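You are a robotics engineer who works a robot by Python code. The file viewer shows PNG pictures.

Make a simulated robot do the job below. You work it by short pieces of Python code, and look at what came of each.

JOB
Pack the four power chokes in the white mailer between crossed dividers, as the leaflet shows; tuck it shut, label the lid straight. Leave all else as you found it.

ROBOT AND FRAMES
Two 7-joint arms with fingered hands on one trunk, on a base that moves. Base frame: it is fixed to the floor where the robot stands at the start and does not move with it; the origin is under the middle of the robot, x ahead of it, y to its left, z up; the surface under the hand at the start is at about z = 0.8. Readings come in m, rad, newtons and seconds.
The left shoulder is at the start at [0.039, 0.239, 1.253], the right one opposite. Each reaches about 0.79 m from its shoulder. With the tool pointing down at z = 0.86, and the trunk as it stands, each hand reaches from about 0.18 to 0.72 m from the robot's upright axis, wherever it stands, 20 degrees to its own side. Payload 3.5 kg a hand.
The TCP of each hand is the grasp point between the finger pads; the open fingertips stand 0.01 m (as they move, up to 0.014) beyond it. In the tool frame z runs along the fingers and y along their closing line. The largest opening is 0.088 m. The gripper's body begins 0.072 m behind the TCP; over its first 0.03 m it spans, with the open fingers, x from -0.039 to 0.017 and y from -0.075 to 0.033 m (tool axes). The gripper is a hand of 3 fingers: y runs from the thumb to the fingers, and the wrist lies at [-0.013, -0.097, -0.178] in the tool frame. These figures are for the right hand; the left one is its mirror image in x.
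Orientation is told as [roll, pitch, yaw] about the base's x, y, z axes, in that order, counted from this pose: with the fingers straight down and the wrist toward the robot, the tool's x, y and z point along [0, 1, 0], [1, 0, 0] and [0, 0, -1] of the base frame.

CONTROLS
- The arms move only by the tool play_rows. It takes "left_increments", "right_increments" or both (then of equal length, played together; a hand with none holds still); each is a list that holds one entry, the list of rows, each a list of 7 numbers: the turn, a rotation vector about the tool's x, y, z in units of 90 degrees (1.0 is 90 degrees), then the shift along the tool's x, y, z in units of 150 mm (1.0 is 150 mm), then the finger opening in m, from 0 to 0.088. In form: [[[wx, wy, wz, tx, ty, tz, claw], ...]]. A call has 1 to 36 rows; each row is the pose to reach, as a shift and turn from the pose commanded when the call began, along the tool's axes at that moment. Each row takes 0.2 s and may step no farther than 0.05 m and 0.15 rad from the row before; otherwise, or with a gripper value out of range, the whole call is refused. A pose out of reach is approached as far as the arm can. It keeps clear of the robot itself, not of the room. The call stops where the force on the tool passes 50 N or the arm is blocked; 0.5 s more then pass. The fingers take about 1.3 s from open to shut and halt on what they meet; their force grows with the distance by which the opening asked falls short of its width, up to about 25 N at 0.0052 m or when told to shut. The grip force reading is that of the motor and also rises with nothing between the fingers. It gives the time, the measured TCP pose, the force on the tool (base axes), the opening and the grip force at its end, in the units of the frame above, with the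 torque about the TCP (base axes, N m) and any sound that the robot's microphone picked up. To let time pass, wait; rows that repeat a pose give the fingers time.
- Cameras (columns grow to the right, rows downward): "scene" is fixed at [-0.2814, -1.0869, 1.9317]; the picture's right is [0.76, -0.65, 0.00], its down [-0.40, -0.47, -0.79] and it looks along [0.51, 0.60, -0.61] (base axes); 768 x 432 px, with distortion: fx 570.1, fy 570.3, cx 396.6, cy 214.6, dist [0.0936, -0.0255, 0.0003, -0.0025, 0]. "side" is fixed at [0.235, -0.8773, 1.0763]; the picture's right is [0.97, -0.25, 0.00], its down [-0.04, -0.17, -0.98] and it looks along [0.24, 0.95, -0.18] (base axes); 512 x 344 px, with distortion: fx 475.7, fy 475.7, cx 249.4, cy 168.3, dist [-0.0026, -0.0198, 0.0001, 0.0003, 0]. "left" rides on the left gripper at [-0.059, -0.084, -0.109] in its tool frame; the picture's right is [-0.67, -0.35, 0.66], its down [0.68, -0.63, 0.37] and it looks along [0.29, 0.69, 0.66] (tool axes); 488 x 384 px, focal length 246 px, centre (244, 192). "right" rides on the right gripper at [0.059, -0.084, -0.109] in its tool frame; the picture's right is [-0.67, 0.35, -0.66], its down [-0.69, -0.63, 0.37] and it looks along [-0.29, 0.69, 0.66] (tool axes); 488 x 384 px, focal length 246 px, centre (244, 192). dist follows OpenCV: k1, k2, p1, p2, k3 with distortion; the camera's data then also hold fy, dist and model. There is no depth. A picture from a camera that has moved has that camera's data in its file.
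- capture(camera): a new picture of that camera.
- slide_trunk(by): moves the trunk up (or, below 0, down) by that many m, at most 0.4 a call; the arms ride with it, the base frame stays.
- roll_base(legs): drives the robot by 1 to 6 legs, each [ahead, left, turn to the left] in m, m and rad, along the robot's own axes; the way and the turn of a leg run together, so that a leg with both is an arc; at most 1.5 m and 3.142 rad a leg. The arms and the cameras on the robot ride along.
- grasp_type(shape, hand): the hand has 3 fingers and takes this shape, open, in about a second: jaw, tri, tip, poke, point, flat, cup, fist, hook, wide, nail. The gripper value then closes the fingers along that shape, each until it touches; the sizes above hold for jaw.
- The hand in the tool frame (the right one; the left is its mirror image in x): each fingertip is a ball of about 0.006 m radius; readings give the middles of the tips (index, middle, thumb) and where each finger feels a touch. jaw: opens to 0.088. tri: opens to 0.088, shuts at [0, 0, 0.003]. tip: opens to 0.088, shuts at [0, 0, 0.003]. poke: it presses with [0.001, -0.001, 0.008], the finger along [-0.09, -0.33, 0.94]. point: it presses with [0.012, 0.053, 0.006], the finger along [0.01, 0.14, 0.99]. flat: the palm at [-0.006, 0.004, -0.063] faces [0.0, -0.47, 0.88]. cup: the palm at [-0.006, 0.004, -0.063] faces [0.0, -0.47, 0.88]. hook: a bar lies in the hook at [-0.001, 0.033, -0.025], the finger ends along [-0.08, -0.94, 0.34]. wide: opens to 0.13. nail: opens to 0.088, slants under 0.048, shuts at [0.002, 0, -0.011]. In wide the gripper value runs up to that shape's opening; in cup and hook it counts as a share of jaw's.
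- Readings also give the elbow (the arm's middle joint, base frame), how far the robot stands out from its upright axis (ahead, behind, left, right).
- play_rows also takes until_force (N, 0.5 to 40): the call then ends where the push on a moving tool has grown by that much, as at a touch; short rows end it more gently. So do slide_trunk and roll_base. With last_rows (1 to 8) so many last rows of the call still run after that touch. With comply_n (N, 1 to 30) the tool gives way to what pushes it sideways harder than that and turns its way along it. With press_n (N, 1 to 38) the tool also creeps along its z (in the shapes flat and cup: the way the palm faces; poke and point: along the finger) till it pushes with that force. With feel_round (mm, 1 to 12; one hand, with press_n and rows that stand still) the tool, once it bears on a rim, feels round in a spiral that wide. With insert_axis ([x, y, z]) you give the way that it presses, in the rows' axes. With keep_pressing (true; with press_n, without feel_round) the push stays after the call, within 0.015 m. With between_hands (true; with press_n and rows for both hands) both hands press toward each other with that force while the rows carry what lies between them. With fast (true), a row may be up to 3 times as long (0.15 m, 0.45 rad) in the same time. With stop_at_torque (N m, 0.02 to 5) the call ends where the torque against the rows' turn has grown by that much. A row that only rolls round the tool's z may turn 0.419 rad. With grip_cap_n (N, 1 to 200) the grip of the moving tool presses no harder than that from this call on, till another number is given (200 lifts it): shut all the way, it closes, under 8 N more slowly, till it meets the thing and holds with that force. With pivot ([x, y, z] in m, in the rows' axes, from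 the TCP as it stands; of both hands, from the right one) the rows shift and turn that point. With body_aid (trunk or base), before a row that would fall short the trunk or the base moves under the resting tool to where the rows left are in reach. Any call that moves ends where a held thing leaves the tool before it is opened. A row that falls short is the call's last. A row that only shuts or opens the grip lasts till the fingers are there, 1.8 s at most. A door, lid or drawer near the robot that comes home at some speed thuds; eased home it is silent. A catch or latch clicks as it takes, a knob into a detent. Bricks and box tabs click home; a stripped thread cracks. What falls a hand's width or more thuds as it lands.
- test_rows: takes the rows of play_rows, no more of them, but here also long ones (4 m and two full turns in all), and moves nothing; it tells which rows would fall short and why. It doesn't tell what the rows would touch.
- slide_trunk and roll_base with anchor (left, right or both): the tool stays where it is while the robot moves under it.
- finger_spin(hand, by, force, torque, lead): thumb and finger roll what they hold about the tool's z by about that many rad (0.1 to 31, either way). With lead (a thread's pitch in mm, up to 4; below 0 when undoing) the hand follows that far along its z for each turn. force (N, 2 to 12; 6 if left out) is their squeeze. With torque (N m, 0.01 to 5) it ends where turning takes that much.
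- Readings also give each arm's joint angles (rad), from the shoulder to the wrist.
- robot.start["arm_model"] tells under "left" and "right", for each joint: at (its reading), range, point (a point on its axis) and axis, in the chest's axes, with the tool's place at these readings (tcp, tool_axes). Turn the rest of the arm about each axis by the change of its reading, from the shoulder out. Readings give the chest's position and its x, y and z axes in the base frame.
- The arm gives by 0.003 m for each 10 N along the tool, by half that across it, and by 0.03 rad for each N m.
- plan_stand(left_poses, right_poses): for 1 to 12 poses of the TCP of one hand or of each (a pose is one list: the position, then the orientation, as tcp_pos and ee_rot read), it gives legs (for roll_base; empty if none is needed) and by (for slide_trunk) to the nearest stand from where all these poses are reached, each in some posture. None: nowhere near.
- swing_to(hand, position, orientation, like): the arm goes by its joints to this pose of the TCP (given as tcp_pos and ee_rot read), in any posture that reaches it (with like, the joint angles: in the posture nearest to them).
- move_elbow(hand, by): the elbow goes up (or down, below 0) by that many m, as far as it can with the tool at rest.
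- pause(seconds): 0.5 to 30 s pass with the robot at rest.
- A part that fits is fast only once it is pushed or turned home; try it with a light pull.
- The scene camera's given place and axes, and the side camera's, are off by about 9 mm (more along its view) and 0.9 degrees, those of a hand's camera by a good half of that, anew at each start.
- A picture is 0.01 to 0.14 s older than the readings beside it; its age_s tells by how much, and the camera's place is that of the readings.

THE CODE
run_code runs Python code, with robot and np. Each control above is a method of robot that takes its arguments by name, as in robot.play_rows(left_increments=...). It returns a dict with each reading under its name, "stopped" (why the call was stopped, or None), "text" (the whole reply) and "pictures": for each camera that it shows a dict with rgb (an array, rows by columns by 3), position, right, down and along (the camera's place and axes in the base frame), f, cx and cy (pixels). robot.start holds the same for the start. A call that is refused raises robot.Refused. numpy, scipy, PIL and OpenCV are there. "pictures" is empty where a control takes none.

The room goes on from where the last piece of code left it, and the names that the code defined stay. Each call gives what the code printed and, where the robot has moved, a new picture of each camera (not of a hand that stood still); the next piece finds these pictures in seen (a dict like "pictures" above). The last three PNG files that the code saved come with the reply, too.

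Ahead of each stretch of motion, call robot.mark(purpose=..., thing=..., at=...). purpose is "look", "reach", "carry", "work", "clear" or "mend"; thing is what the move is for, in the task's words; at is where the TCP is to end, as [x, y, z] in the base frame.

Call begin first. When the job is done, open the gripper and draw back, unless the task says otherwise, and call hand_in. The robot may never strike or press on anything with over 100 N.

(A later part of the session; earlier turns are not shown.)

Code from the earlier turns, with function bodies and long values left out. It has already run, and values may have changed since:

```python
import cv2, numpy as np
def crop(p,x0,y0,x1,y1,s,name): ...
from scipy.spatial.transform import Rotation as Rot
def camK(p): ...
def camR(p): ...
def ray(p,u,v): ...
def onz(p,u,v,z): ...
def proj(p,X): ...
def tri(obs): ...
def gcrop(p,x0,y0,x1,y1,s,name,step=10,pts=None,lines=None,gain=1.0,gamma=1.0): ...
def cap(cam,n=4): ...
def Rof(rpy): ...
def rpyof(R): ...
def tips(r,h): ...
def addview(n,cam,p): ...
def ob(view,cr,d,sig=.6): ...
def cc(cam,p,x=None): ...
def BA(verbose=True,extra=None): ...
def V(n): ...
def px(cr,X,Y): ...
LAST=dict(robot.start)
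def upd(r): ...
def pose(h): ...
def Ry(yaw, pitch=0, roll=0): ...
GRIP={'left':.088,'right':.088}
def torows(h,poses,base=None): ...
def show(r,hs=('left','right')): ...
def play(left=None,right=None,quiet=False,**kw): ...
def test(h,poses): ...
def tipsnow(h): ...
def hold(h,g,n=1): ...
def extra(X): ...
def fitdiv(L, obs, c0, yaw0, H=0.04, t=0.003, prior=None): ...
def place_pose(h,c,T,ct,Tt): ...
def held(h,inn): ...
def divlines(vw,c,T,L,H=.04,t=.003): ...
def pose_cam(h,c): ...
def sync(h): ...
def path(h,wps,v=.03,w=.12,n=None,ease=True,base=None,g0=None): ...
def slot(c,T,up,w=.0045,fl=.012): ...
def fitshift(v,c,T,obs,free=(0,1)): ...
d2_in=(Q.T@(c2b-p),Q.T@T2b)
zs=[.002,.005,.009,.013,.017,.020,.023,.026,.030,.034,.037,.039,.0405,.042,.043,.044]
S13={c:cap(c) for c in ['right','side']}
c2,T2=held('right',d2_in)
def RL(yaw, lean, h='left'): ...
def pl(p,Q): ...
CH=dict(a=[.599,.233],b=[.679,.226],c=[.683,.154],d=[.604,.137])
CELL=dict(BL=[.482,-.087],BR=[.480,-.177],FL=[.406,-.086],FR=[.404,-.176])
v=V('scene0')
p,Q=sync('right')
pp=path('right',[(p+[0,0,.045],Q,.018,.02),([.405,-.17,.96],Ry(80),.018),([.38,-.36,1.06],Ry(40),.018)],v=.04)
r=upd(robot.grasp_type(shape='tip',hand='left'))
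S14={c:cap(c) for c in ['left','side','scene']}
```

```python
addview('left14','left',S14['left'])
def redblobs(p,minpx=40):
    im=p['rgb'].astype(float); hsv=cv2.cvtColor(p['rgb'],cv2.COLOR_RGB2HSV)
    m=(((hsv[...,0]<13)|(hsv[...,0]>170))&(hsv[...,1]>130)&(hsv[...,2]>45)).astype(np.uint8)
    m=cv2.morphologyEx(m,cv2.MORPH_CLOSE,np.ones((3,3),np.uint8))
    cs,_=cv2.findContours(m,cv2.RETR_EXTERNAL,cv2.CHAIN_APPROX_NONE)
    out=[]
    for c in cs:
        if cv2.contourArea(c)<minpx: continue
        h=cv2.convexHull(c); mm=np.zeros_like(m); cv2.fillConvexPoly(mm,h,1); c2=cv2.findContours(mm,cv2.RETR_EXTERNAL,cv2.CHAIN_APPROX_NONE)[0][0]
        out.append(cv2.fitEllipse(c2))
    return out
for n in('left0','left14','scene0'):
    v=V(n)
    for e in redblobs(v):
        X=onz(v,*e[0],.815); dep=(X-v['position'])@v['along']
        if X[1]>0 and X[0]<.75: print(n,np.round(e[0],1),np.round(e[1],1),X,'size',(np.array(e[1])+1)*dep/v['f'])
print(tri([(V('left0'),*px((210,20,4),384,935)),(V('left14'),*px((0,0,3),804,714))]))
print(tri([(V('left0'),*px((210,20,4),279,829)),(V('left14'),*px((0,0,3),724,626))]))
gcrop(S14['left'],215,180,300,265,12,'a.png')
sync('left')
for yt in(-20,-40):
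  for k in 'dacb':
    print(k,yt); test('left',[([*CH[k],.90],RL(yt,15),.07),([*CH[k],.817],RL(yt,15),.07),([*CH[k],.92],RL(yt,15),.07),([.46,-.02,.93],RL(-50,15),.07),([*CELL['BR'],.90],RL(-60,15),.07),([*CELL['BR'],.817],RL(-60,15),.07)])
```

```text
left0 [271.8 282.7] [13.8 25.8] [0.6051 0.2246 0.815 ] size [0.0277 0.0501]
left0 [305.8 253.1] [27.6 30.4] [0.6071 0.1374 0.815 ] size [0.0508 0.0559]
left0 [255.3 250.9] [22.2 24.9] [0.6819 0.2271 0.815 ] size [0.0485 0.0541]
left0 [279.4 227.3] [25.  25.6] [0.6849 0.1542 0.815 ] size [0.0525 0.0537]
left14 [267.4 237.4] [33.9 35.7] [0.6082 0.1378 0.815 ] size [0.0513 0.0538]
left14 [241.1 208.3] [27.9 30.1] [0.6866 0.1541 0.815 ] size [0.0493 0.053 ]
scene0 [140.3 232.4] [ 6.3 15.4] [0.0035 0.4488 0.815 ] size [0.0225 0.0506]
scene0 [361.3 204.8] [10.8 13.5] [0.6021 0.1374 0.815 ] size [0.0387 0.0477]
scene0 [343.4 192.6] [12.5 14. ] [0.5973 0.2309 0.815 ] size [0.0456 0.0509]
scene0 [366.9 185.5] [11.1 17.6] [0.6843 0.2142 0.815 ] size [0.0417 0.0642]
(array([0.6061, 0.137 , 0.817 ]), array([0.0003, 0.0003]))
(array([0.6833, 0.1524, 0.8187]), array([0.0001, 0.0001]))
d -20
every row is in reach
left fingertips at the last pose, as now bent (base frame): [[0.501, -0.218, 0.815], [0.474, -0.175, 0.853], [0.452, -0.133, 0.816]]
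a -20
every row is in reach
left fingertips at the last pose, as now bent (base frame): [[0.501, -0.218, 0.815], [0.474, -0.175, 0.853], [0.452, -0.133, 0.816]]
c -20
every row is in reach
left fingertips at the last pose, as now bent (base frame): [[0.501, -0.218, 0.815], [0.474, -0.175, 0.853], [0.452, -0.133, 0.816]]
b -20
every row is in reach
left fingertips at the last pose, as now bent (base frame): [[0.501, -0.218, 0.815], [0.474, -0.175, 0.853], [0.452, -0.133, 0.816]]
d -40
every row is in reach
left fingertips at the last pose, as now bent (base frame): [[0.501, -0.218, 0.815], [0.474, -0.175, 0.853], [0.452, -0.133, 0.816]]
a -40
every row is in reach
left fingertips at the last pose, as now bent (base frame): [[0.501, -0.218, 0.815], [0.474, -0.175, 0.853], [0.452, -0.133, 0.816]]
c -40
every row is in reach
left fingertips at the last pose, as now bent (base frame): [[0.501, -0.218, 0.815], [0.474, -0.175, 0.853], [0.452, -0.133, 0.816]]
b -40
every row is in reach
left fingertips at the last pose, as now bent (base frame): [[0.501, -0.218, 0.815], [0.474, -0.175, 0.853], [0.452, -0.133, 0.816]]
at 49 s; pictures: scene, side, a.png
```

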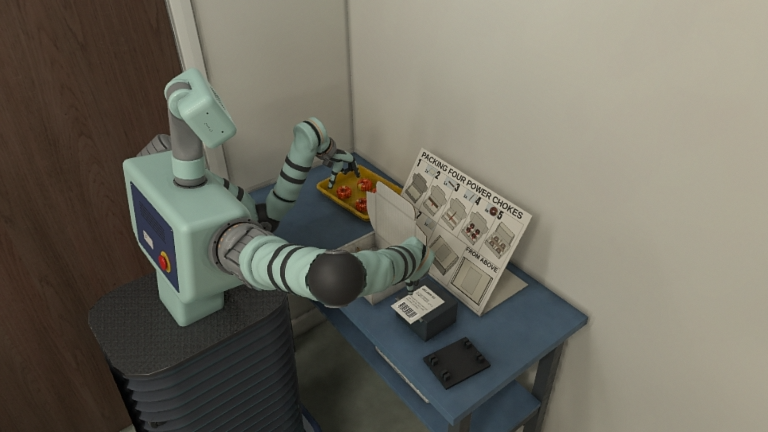

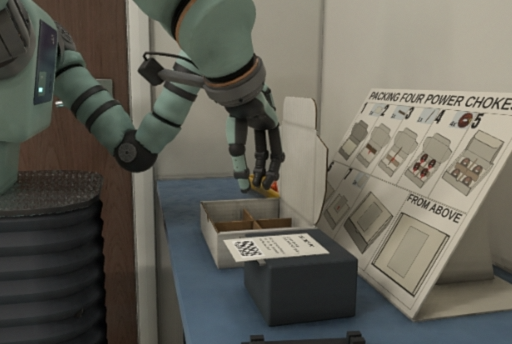

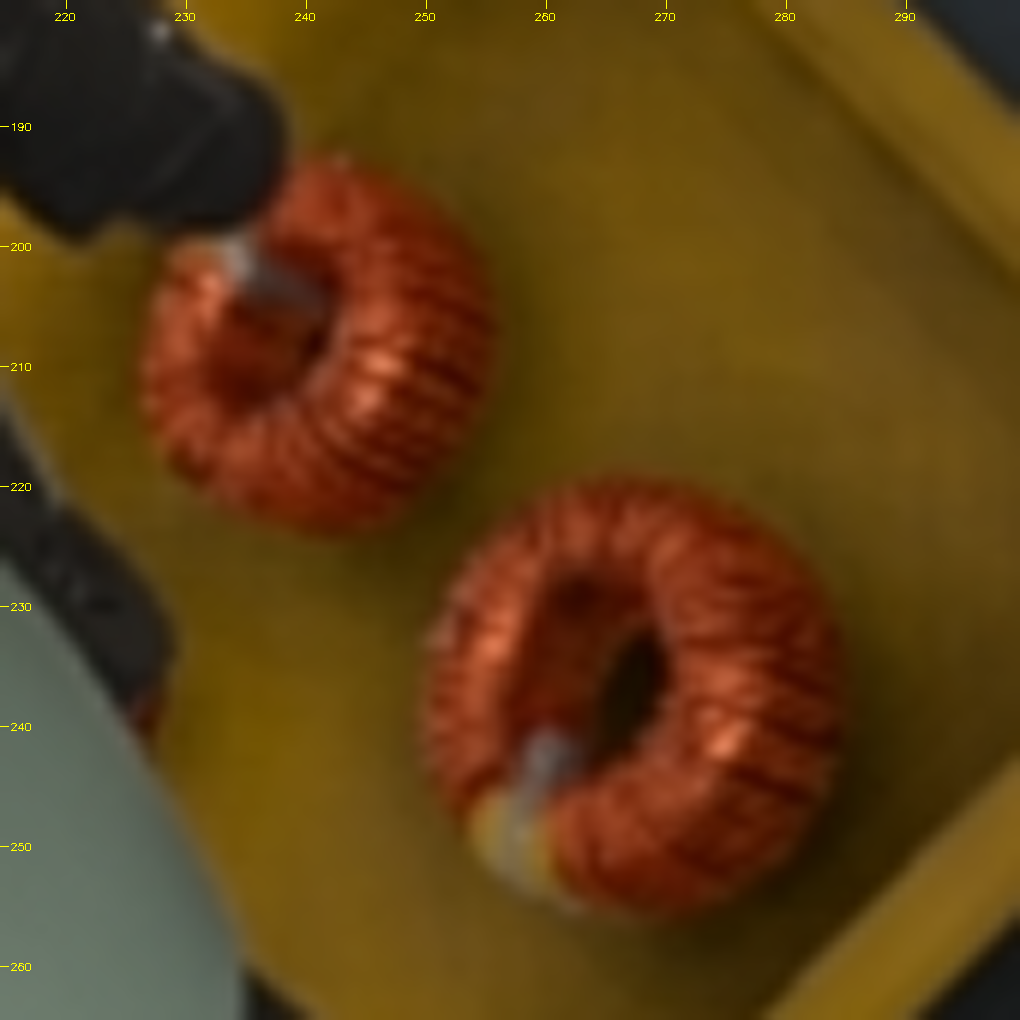

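```python
CH=dict(a=[.597,.232],b=[.680,.226],c=[.6835,.1527],d=[.606,.137])
robot.mark(purpose="reach",thing="power choke 1",at=[*CH['d'],.819])
sync('left')
pp=path('left',[([.57,.125,.935],RL(-32,10),.068),([*CH['d'],.868],RL(-50,15),.068,.025)],v=.035)
r=play(left=pp); print(LAST['left_elbow'],LAST['left_fingertips'])
S15={c:cap(c) for c in ['left']}
addview('left15','left',S15['left']); v=V('left15')
def ring(c,R=.026,n=24): return np.array([[c[0]+R*np.cos(a),c[1]+R*np.sin(a),c[2]] for a in np.linspace(0,2*np.pi,n+1)])
L=[proj(v,ring([*CH[k],z])) for k in CH for z in(.810,.825)]
gcrop(S15['left'],120,60,440,384,4,'a.png',step=20,lines=L)
print(sync('left')[0])
```

```text
t 52.4 stopped: None
left [0.6024 0.1362 0.8674] [ 15.2   0.2 -49.8] F [-0.4, -0.4, 0.6] T [0.0, -0.03, -0.01] w 0.0664 gf 0.1 q [0.805, 0.408, -0.309, 1.557, 1.084, -1.583, 0.072]
left joints allow a turn about the tool's z of: [1.571, -1.92]
[0.278, 0.3181, 0.9447] [[0.0, 0.0403, 0.003], [0.008, -0.0023, -0.039], [-0.0003, -0.0401, 0.0019]]
[0.6036 0.1377 0.8687]
at 52 s; pictures: scene, left, side, a.png
```

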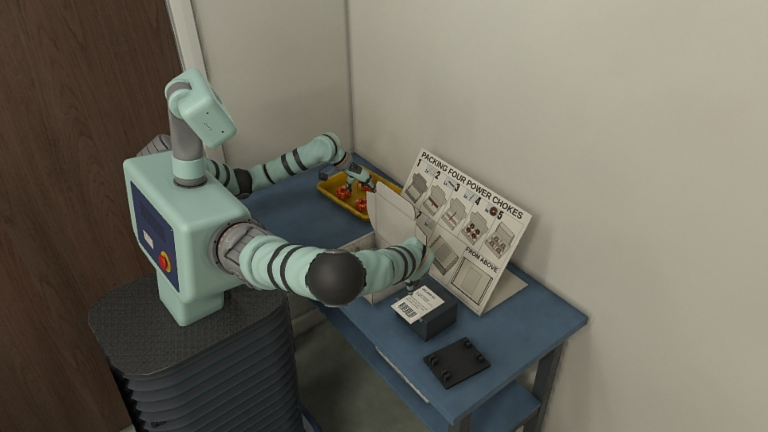

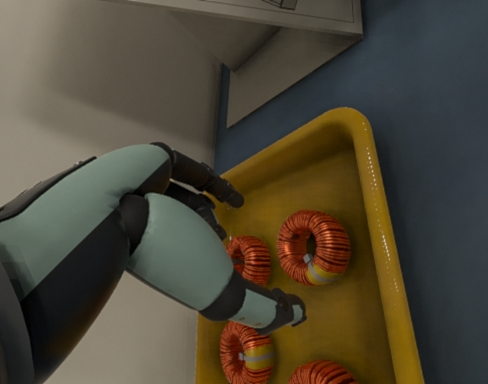

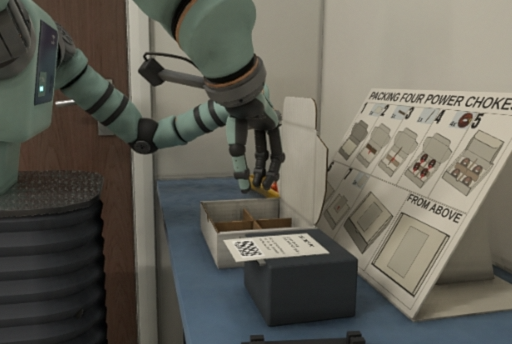

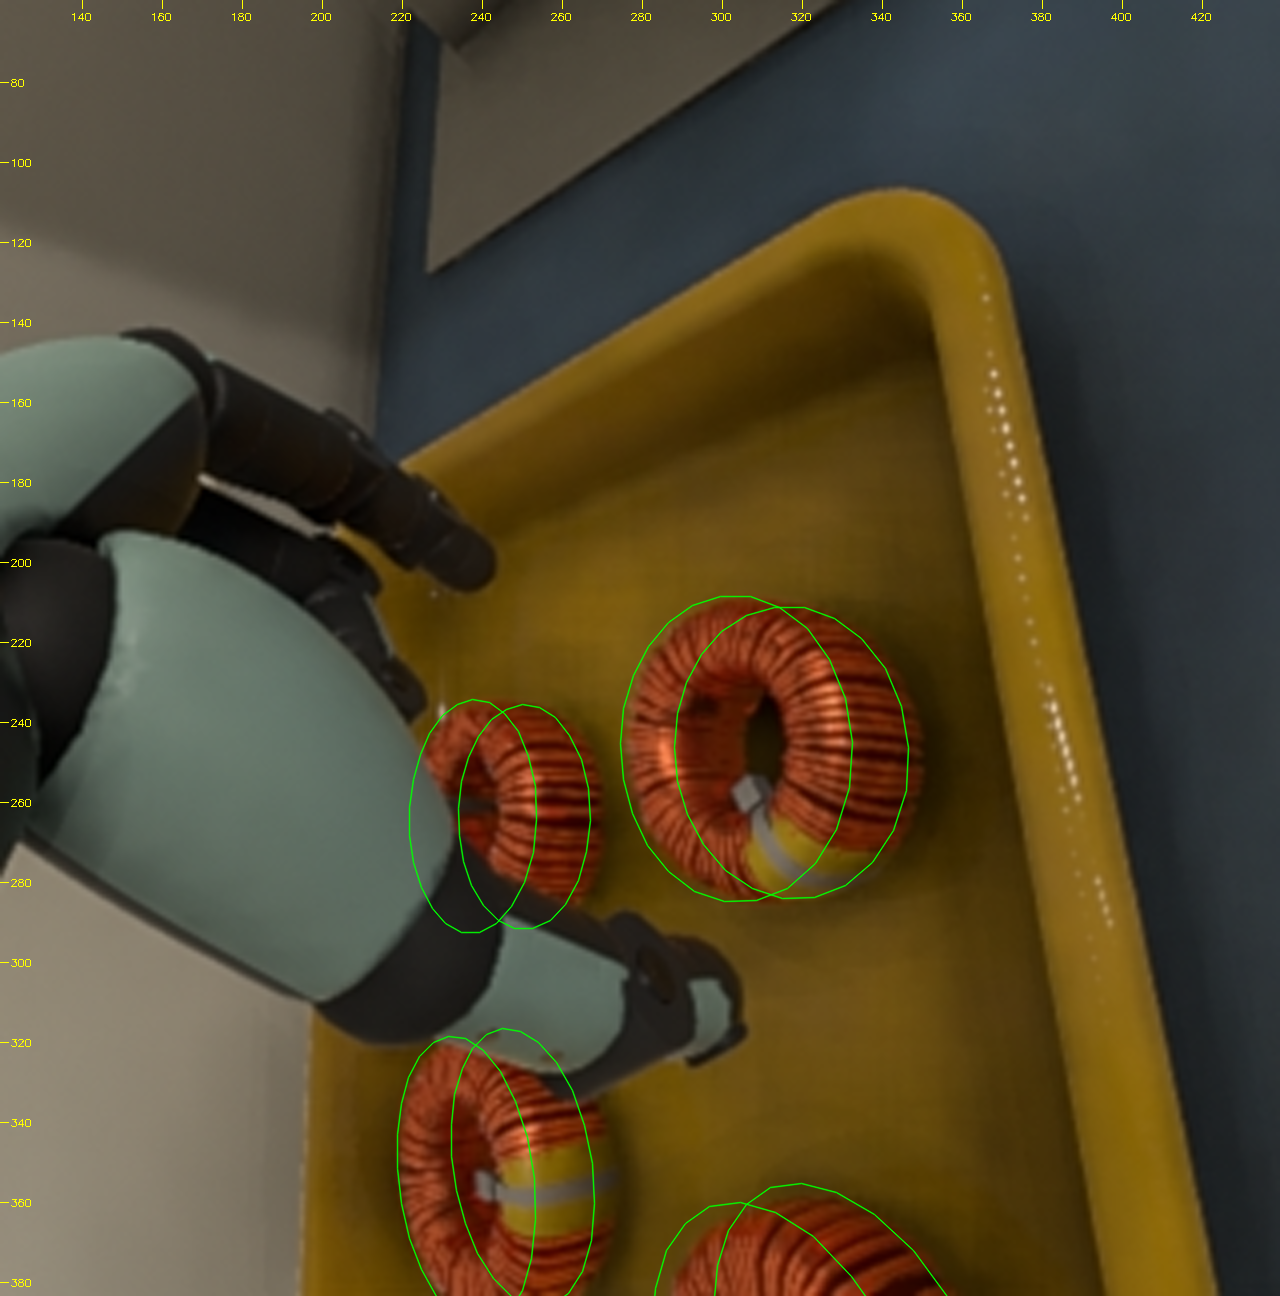

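```python
def pick(k,yaw,z=.8175,g=.068):
    sync('left')
    r=play(left=path('left',[([*CH[k],z],RL(yaw,15),g)],v=.015),until_force=4)
    if r['stopped']: return False
    r=play(left=hold('left',0.03,1),grip_cap_n=15); print(LAST['left_fingertips'])
    return True
CH['d']=[.605,.137]
ok=pick('d',-50)
S16={c:cap(c) for c in ['left']}
gcrop(S16['left'],120,100,400,384,4,'a.png',step=20)
```

```text
t 54.8 stopped: None
left [0.6039 0.1376 0.8175] [ 15.    0.3 -50.1] F [0.4, 0.2, 0.5] T [0.0, 0.0, 0.02] w 0.0664 gf 0.1 q [0.754, 0.386, -0.342, 1.461, 1.004, -1.415, -0.047]
left joints allow a turn about the tool's z of: [1.396, -1.571]
t 56.1 stopped: None
left [0.6034 0.1377 0.8175] [ 15.    0.3 -50.2] F [0.3, 0.1, -0.5] T [-0.03, 0.02, 0.0] w 0.0446 gf 15.1 q [0.752, 0.386, -0.342, 1.464, 1.004, -1.415, -0.047]
left_mean force: [0.26, -0.21, 0.22] | left_touch: [[-0.0011, 0.0249, 0.0032], -, [-0.0001, -0.026, 0.0017]] | right_mean force: [-0.1, -0.07, 0.03] | left joints allow a turn about the tool's z of: [1.396, -1.571]
[[-0.0005, 0.028, 0.0032], [0.0082, -0.0027, -0.0444], [0.0, -0.0304, 0.0016]]
at 56 s; pictures: scene, left, side, a.png
```

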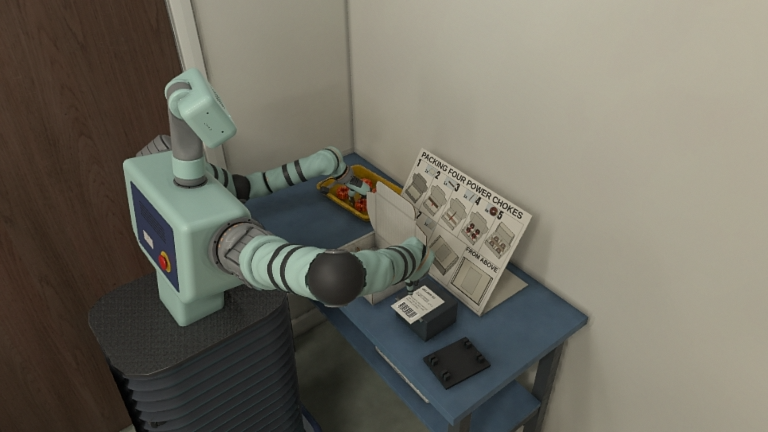

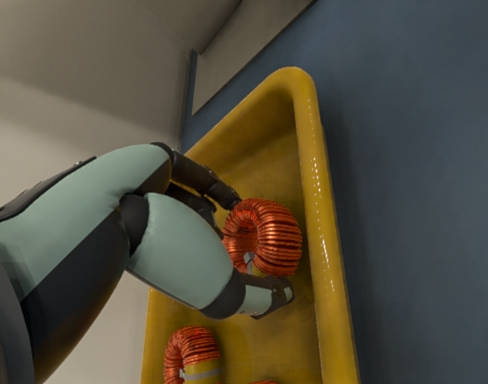

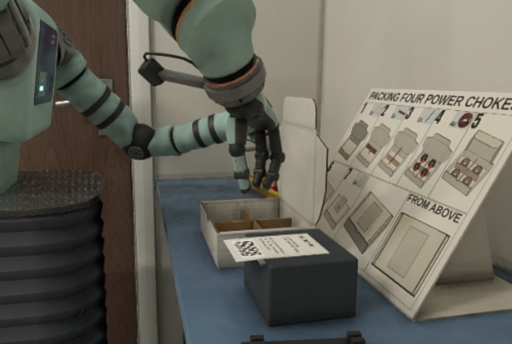

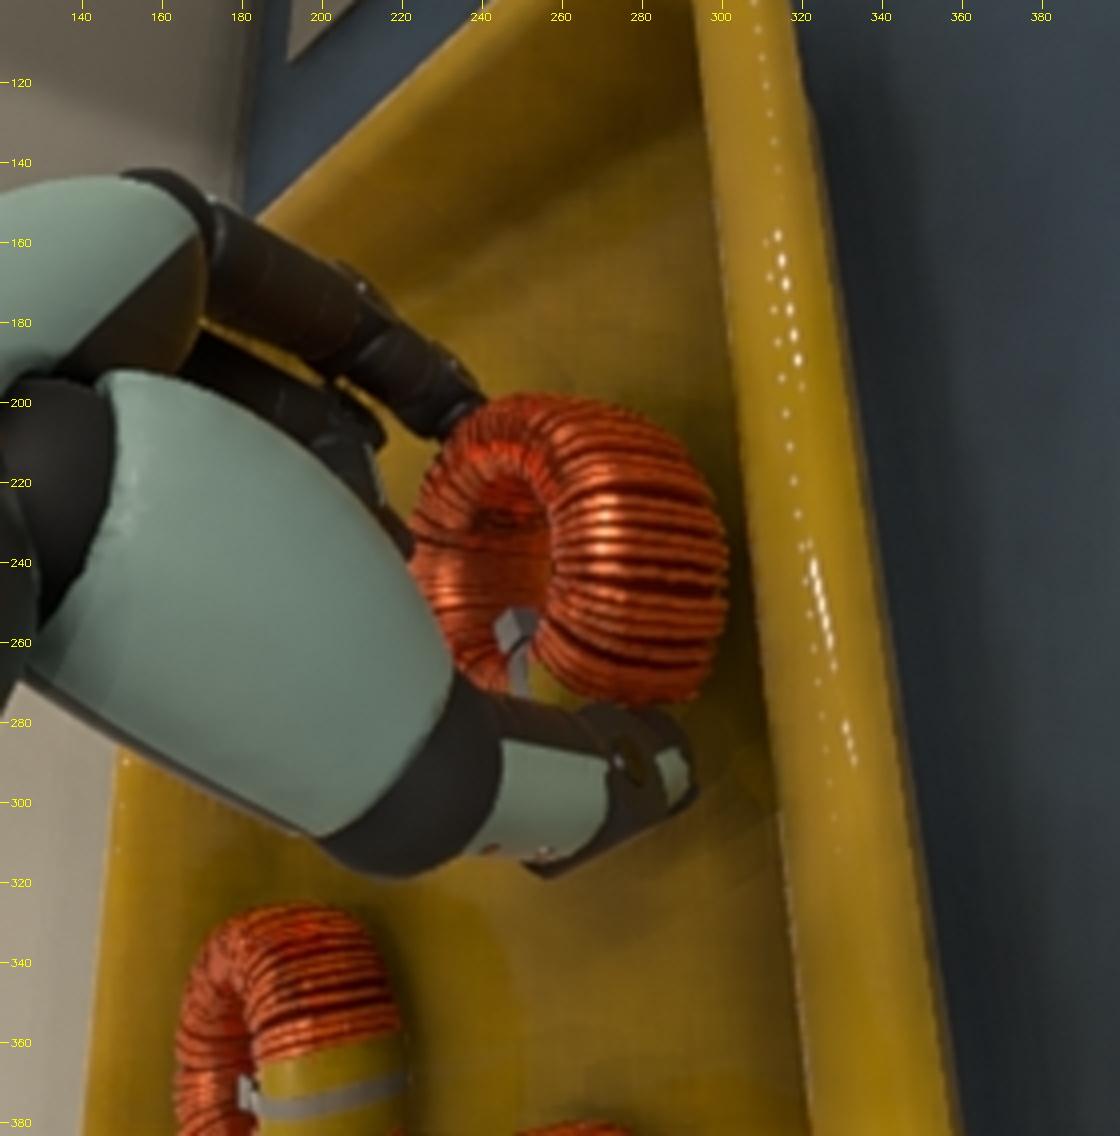

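```python
BOXC=np.array([.4432,-.1312]); 
def bx(a,b,z=None):
    t=np.radians(-1.25); q=BOXC+np.array([a*np.cos(t)-b*np.sin(t),a*np.sin(t)+b*np.cos(t)]); return q if z is None else np.array([*q,z])
CELL=dict(BL=bx(.037,.0445),BR=bx(.037,-.0445),FL=bx(-.037,.0445),FR=bx(-.037,-.0445)); print(CELL)
def carry(cell,g=.03):
    p,Q=sync('left'); c=CELL[cell]
    w=[(p+[0,0,.045],Q,g,.02),([.515,.095,.905],RL(-52,15),g),([.44,-.02,.915],RL(-57,15),g)]
    if cell[1]=='R': w+=[([c[0]-.012,c[1]+.035,.90],RL(-60,15),g)]
    w+=[([*c,.875],RL(-60,15),g,.02)]
    pp=path('left',w,v=.032); return pp
robot.mark(purpose="carry",thing="power choke 1",at=[*CELL['BR'],.818])
pp=carry('BR'); print(len(pp)); t=test('left',pp)
r=play(left=pp); print(LAST['left_elbow'],LAST['left_fingertips'])
S17={c:cap(c) for c in ['left','right','side']}
gcrop(S17['left'],120,60,488,384,4,'a.png',step=20)
gcrop(S17['right'],60,0,300,180,6,'b.png',step=20)
gcrop(S17['side'],180,100,350,290,6,'c.png')
print(sync('left')[0])
```

```text
{'BL': array([ 0.4812, -0.0875]), 'BR': array([ 0.4792, -0.1765]), 'FL': array([ 0.4072, -0.0859]), 'FR': array([ 0.4052, -0.1749])}
19
every row is in reach
left fingertips at the last pose, as now bent (base frame): [[0.492, -0.201, 0.872], [0.473, -0.176, 0.919], [0.463, -0.15, 0.873]]
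t 60.3 stopped: None
left [ 0.4784 -0.1772  0.8749] [ 15.1  -0.3 -59.8] F [0.2, -0.2, -1.7] T [-0.03, 0.01, -0.01] w 0.0435 gf 15.0 q [1.183, 0.028, -0.974, 1.41, 0.92, -1.503, 0.698]
left_touch: [[0.0004, 0.0259, 0.0025], -, [0.0003, -0.0262, 0.0028]] | left joints allow a turn about the tool's z of: [1.222, -0.873]
[0.3211, 0.1657, 0.9984] [[0.0013, 0.0284, 0.0036], [0.0082, -0.0021, -0.0486], [-0.0008, -0.0308, 0.0028]]
[ 0.4805 -0.1758  0.8759]
at 60 s; pictures: scene, left, side, a.png, b.png, c.png
```

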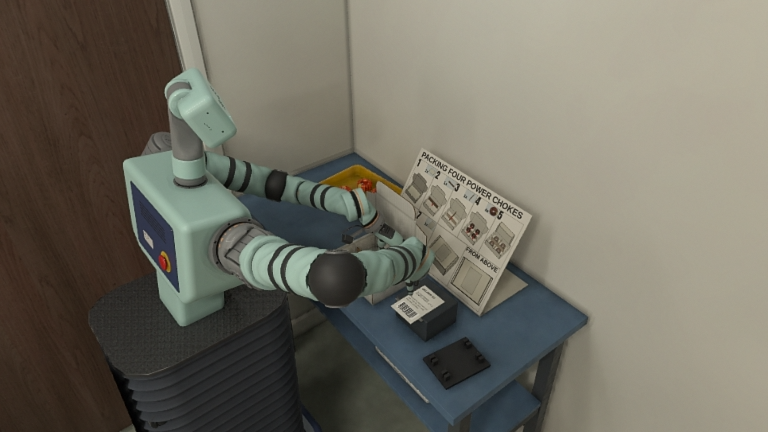

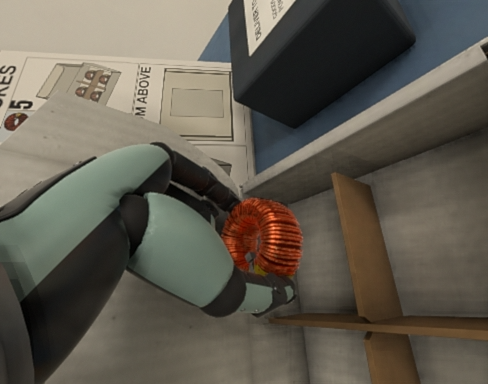

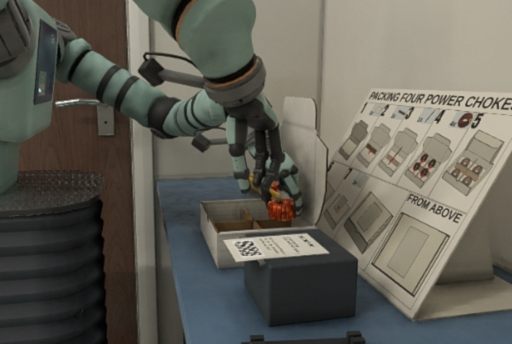

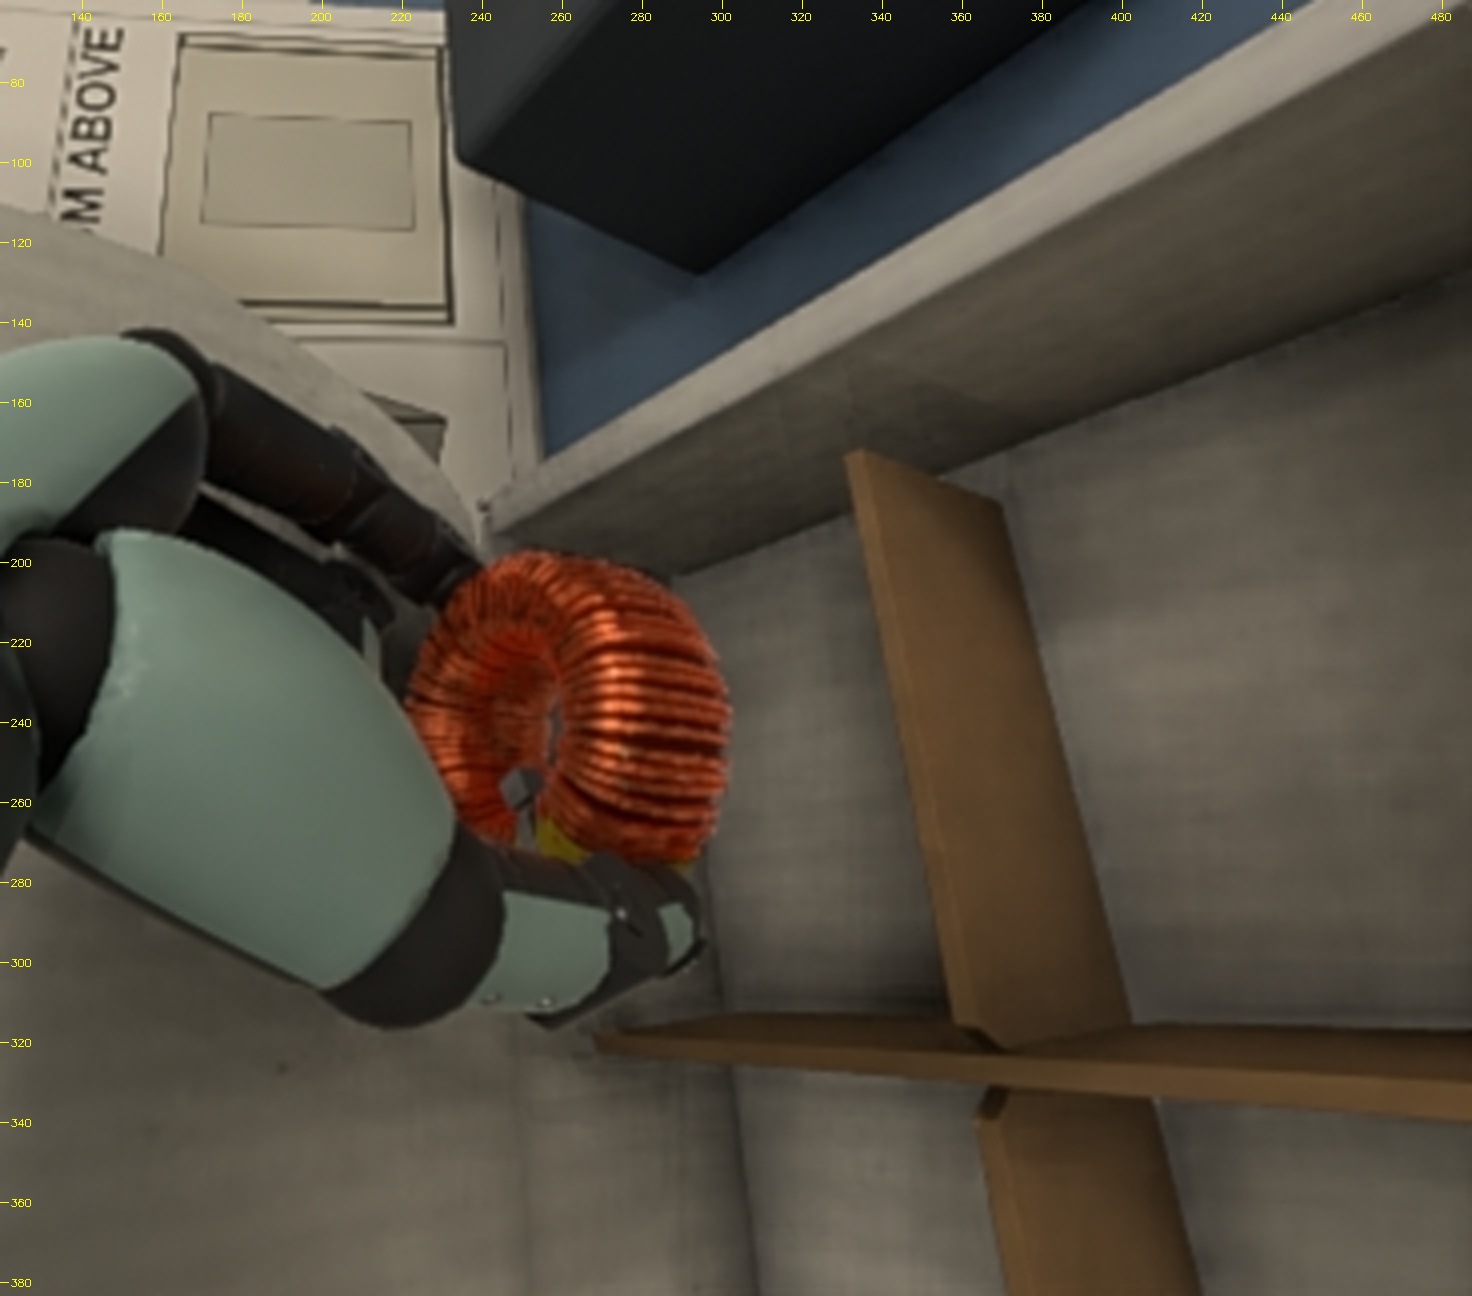

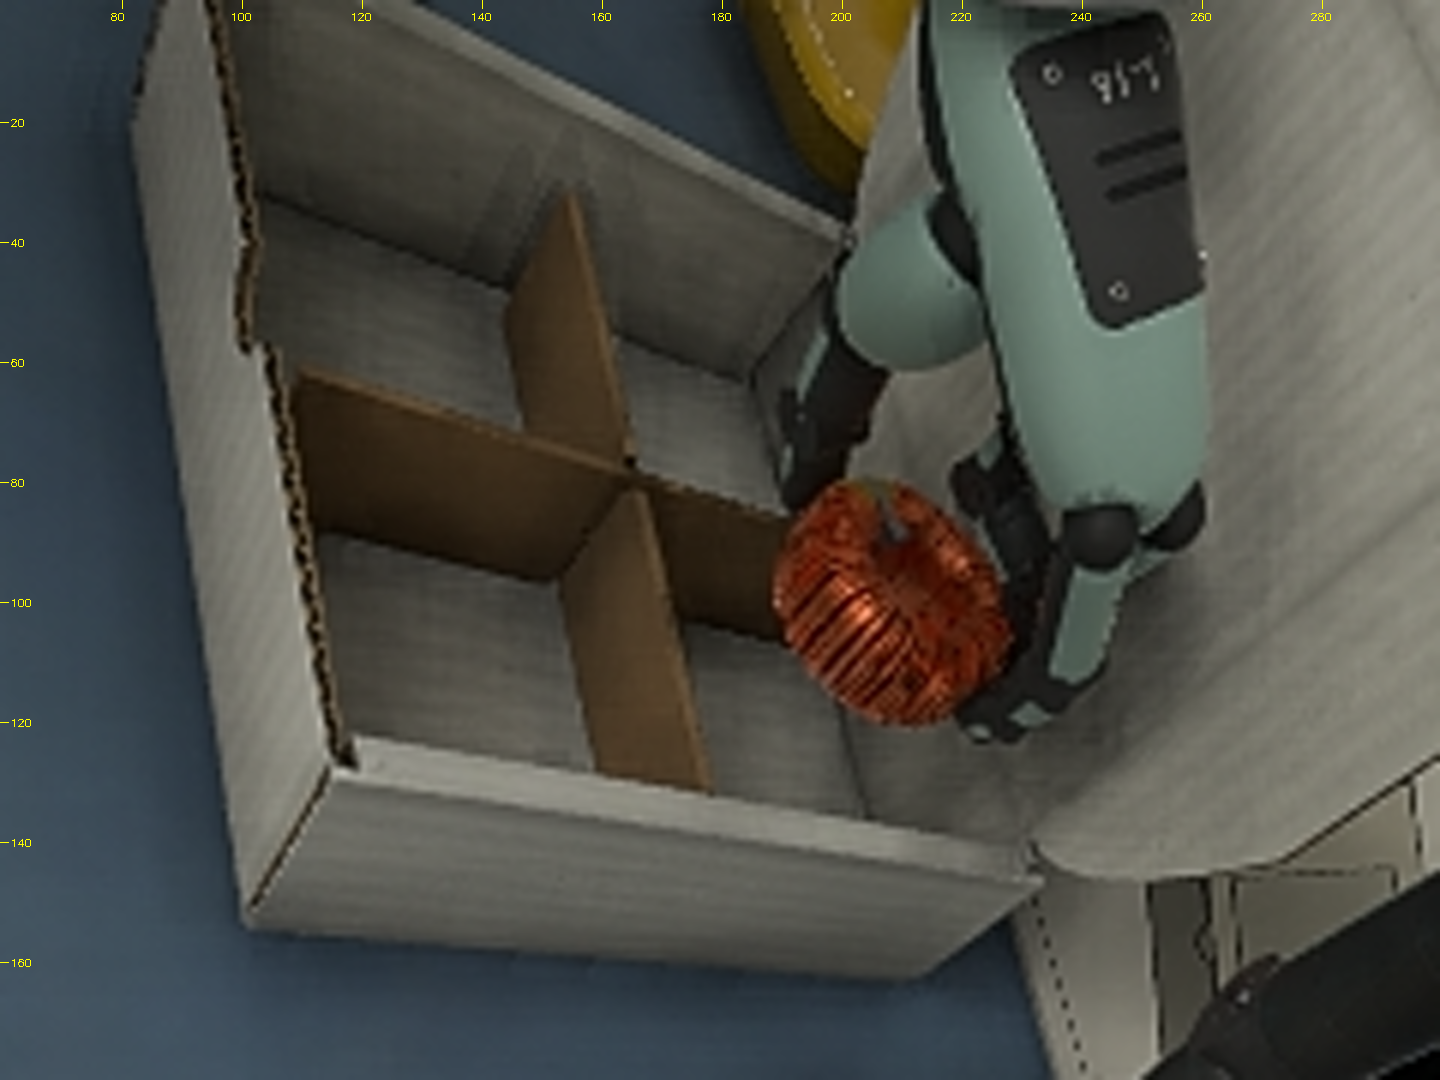

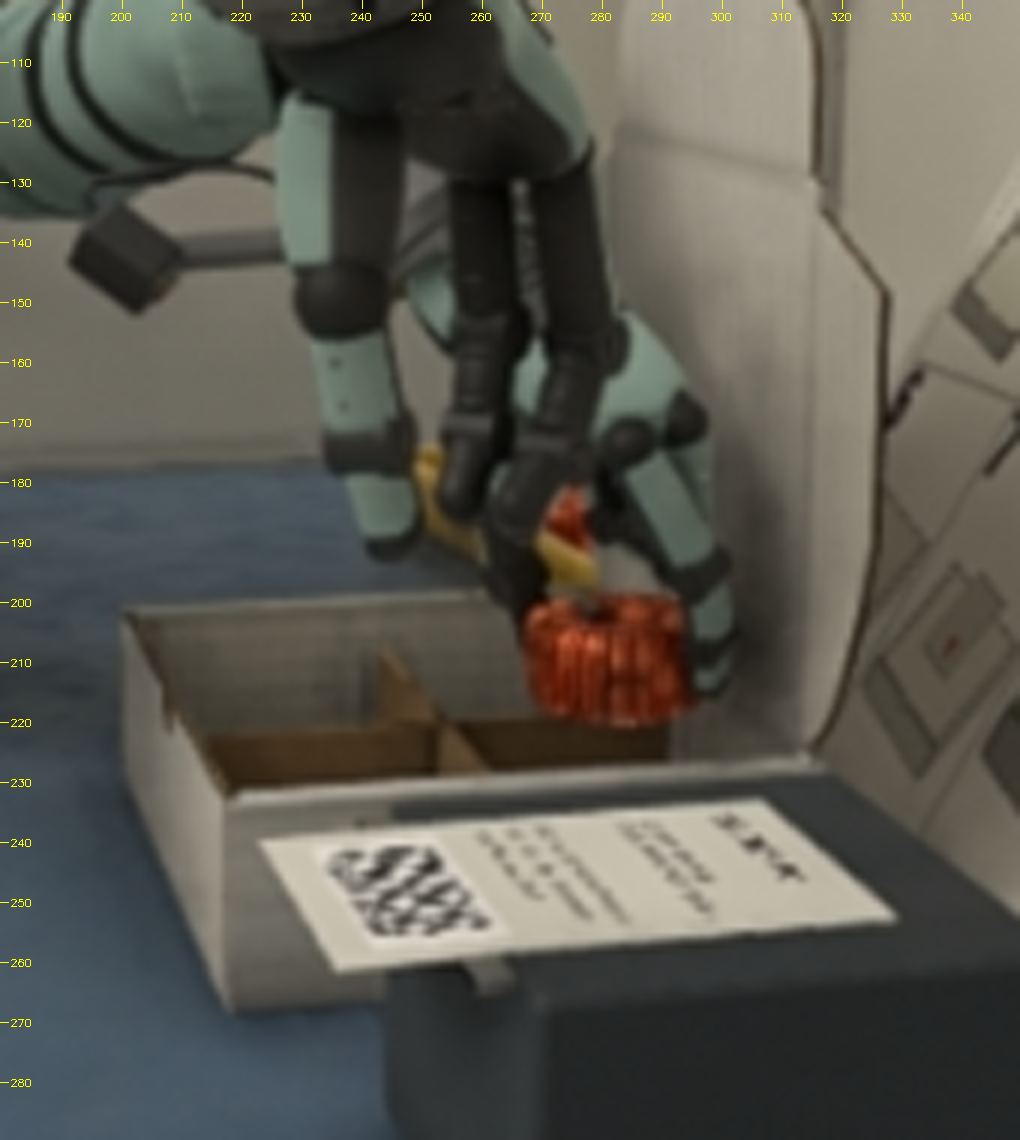

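```python
addview('left17','left',S17['left']); v=V('left17'); A=(120,60,4)
print('d1 top right end',onz(v,*px(A,853,452),.8416),'cross',onz(v,*px(A,985,1063),.8416),'d2 back end',onz(v,*px(A,595,1043),.8416),'R wall inner top',onz(v,*px(A,900,332),.854))
def lower(cell,z0=.8165):
    p,Q=sync('left'); c=CELL[cell]; Qt=RL(-60,15)
    zs=list(np.arange(p[2]-.005,z0+.007,-.005))+[z0+.006,z0+.004,z0+.0025,z0+.001,z0,z0-.001,z0-.002,z0-.003]
    rows=[(np.array([*(p[:2]+(c-p[:2])*min(1,(i+1)/3)),z]),Qt,.03) for i,z in enumerate(zs)]
    return play(left=rows,until_force=1.8)
r=lower('BR'); print(sync('left')[0])
S18={c:cap(c) for c in ['left','right']}
gcrop(S18['left'],120,60,488,384,3,'a.png',step=20)
gcrop(S18['right'],60,0,300,180,6,'b.png',step=20)
```

```text
d1 top right end [ 0.4412 -0.213   0.8416] cross [ 0.4413 -0.1309  0.8416] d2 back end [ 0.5127 -0.1301  0.8416] R wall inner top [ 0.4233 -0.22    0.854 ]
t 63.7 stopped: stopped in row 15 (left hand): the force on the tool changed by as much as was asked; the commanded pose now lies on the row's line, as far along as the tool got
left [ 0.4778 -0.1775  0.8187] [ 15.   -0.3 -60.3] F [0.3, -0.1, 0.2] T [0.03, 0.03, -0.02] w 0.0435 gf 15.0 q [1.115, 0.01, -1.045, 1.316, 0.808, -1.335, 0.635]
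left_touch: [[-0.001, 0.0264, 0.0035], -, [-0.0009, -0.0262, 0.003]] | left joints allow a turn about the tool's z of: [1.222, -0.698] | stopped in row 15 (left hand): the force on the tool changed by as much as was asked; the commanded pose now lies on the row's line, as far along as the tool got
[ 0.4769 -0.1766  0.819 ]
at 64 s; pictures: scene, left, side, a.png, b.png
```

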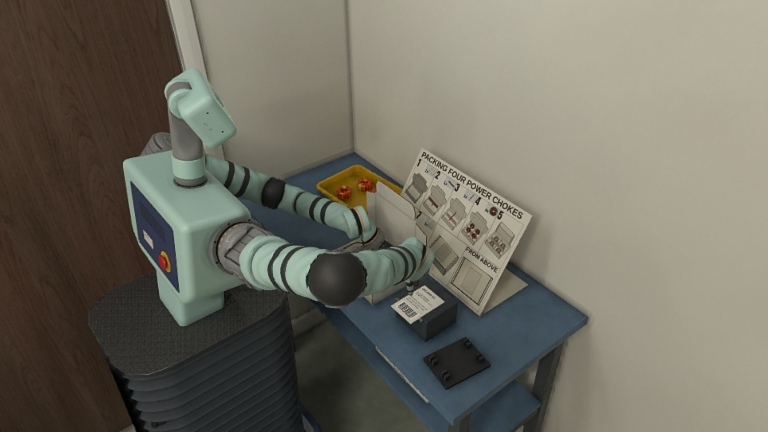

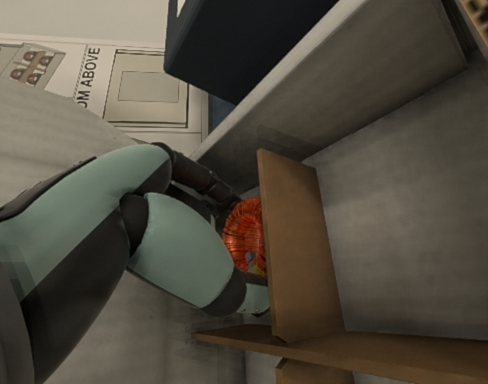

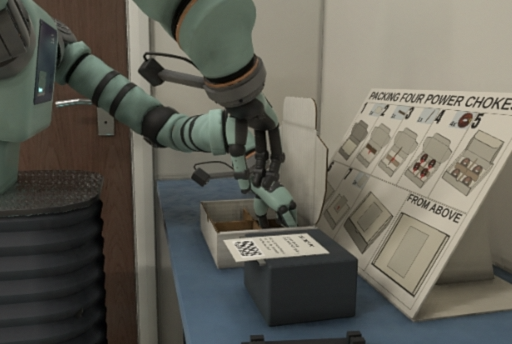

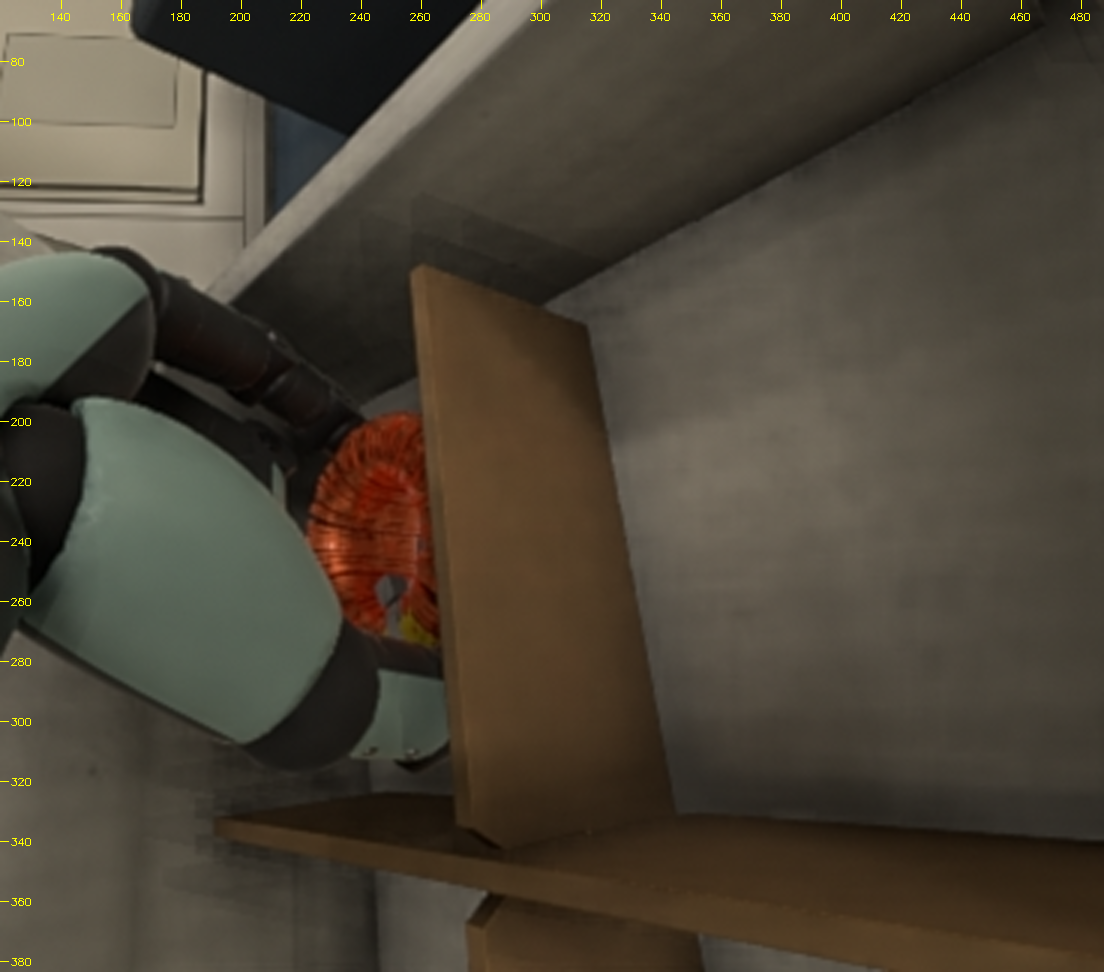

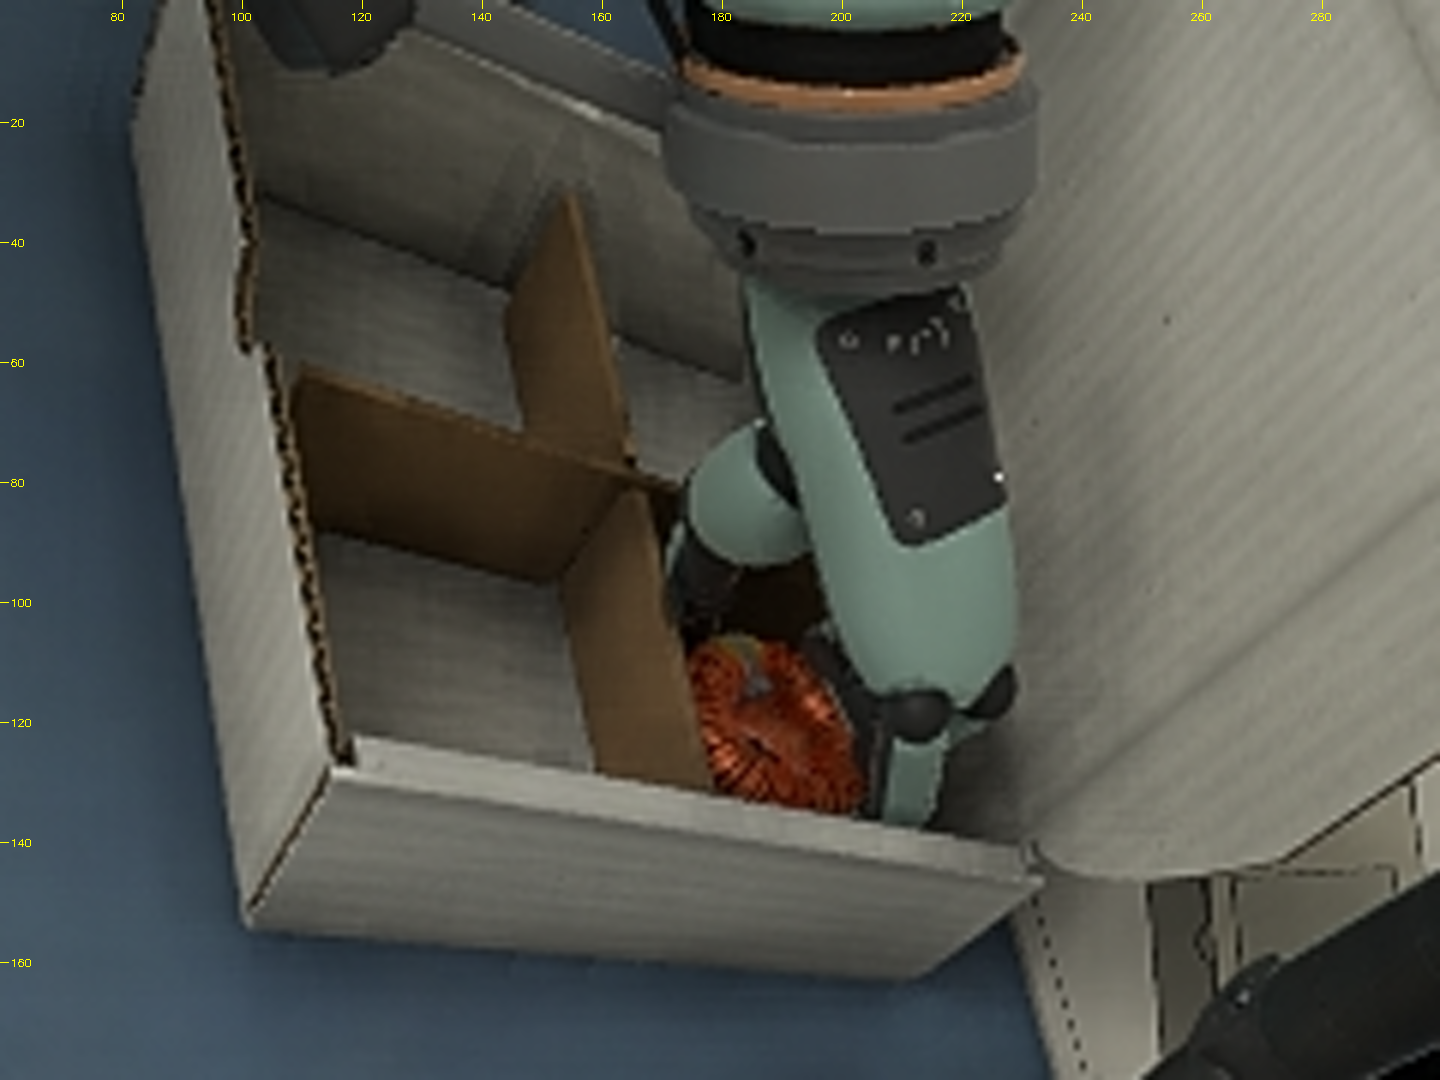

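```python
v=V('left15'); A=(120,60,4)
print('rim inner front',[onz(v,*px(A,*q),.833) for q in[(935,330),(1105,1290)]])
v=V('left0'); 
print('floor edges',[onz(v,*px((210,20,4),*q),.803) for q in[(345,735),(540,905)]])
v=V('scene0'); print('floor back-left',onz(v,*px((310,160,7),335,105),.803))
def release_and_go(k,yaw,cell):
    robot.mark(purpose="clear",thing="power choke",at=[*CELL[cell],.89])
    p,Q=pose('left')
    play(left=[(p+[.0007,0,0],Q,.057)]*3,quiet=True)
    robot.mark(purpose="reach",thing="next power choke",at=[*CH[k],.8175])
    p,Q=sync('left')
    w=[(p+[0,0,.04],Q,.057,.018),([p[0]-.008,p[1]+.012,.895],Q,.057)]
    w+=[([.44,-.02,.915],RL(-57,15),.068),([.52,.10,.91],RL((yaw-57)/2,15),.068),([*CH[k],.865],RL(yaw,15),.068)]
    pp=path('left',w,v=.036); t=robot.test_rows(left_increments=[torows('left',pp+[(np.array([*CH[k],.8175]),RL(yaw,15),.068)])]); print(t['text'])
    if 'every row' not in t['text']: return
    r=play(left=pp); print(LAST['left_elbow'])
    S={c:cap(c) for c in ['left','right']}; v=cc('left',S['left'])
    L=[proj(v,ring([*CH[k],z],.025)) for z in(.808,.824)]
    gcrop(S['left'],180,120,440,384,4,'a.png',step=20,lines=L)
    gcrop(S['right'],60,0,300,180,5,'b.png',step=20)
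    print(sync('left')[0]); return S
S19=release_and_go('a',-62,'BR')
```

```text
rim inner front [array([0.5576, 0.0788, 0.833 ]), array([0.5464, 0.1952, 0.833 ])]
floor edges [array([0.7095, 0.1006, 0.803 ]), array([0.5794, 0.0777, 0.803 ])]
floor back-left [0.7106 0.304  0.803 ]
every row is in reach
left fingertips at the last pose, as now bent (base frame): [[0.614, 0.199, 0.813], [0.592, 0.232, 0.858], [0.58, 0.263, 0.815]]
t 68.5 stopped: stopped in row 15 (left hand): the arm was blocked (forearm on something outside); the commanded pose is now the measured one
left [0.5147 0.0904 0.9092] [ 14.8   0.4 -59.5] F [0.6, -0.3, -0.1] T [0.0, 0.02, 0.01] w 0.0699 gf 0.0 q [0.908, 0.73, -0.67, 1.939, 1.316, -1.524, 0.403]
left joints allow a turn about the tool's z of: [4.538, -2.094] | the left forearm leant on something, up to 24 N | stops so far: 1 | stopped in row 15 (left hand): the arm was blocked (forearm on something outside); the commanded pose is now the measured one
[0.2823, 0.387, 0.9994]
[0.5145 0.0918 0.9108]
at 69 s; pictures: scene, left, side, a.png, b.png
```

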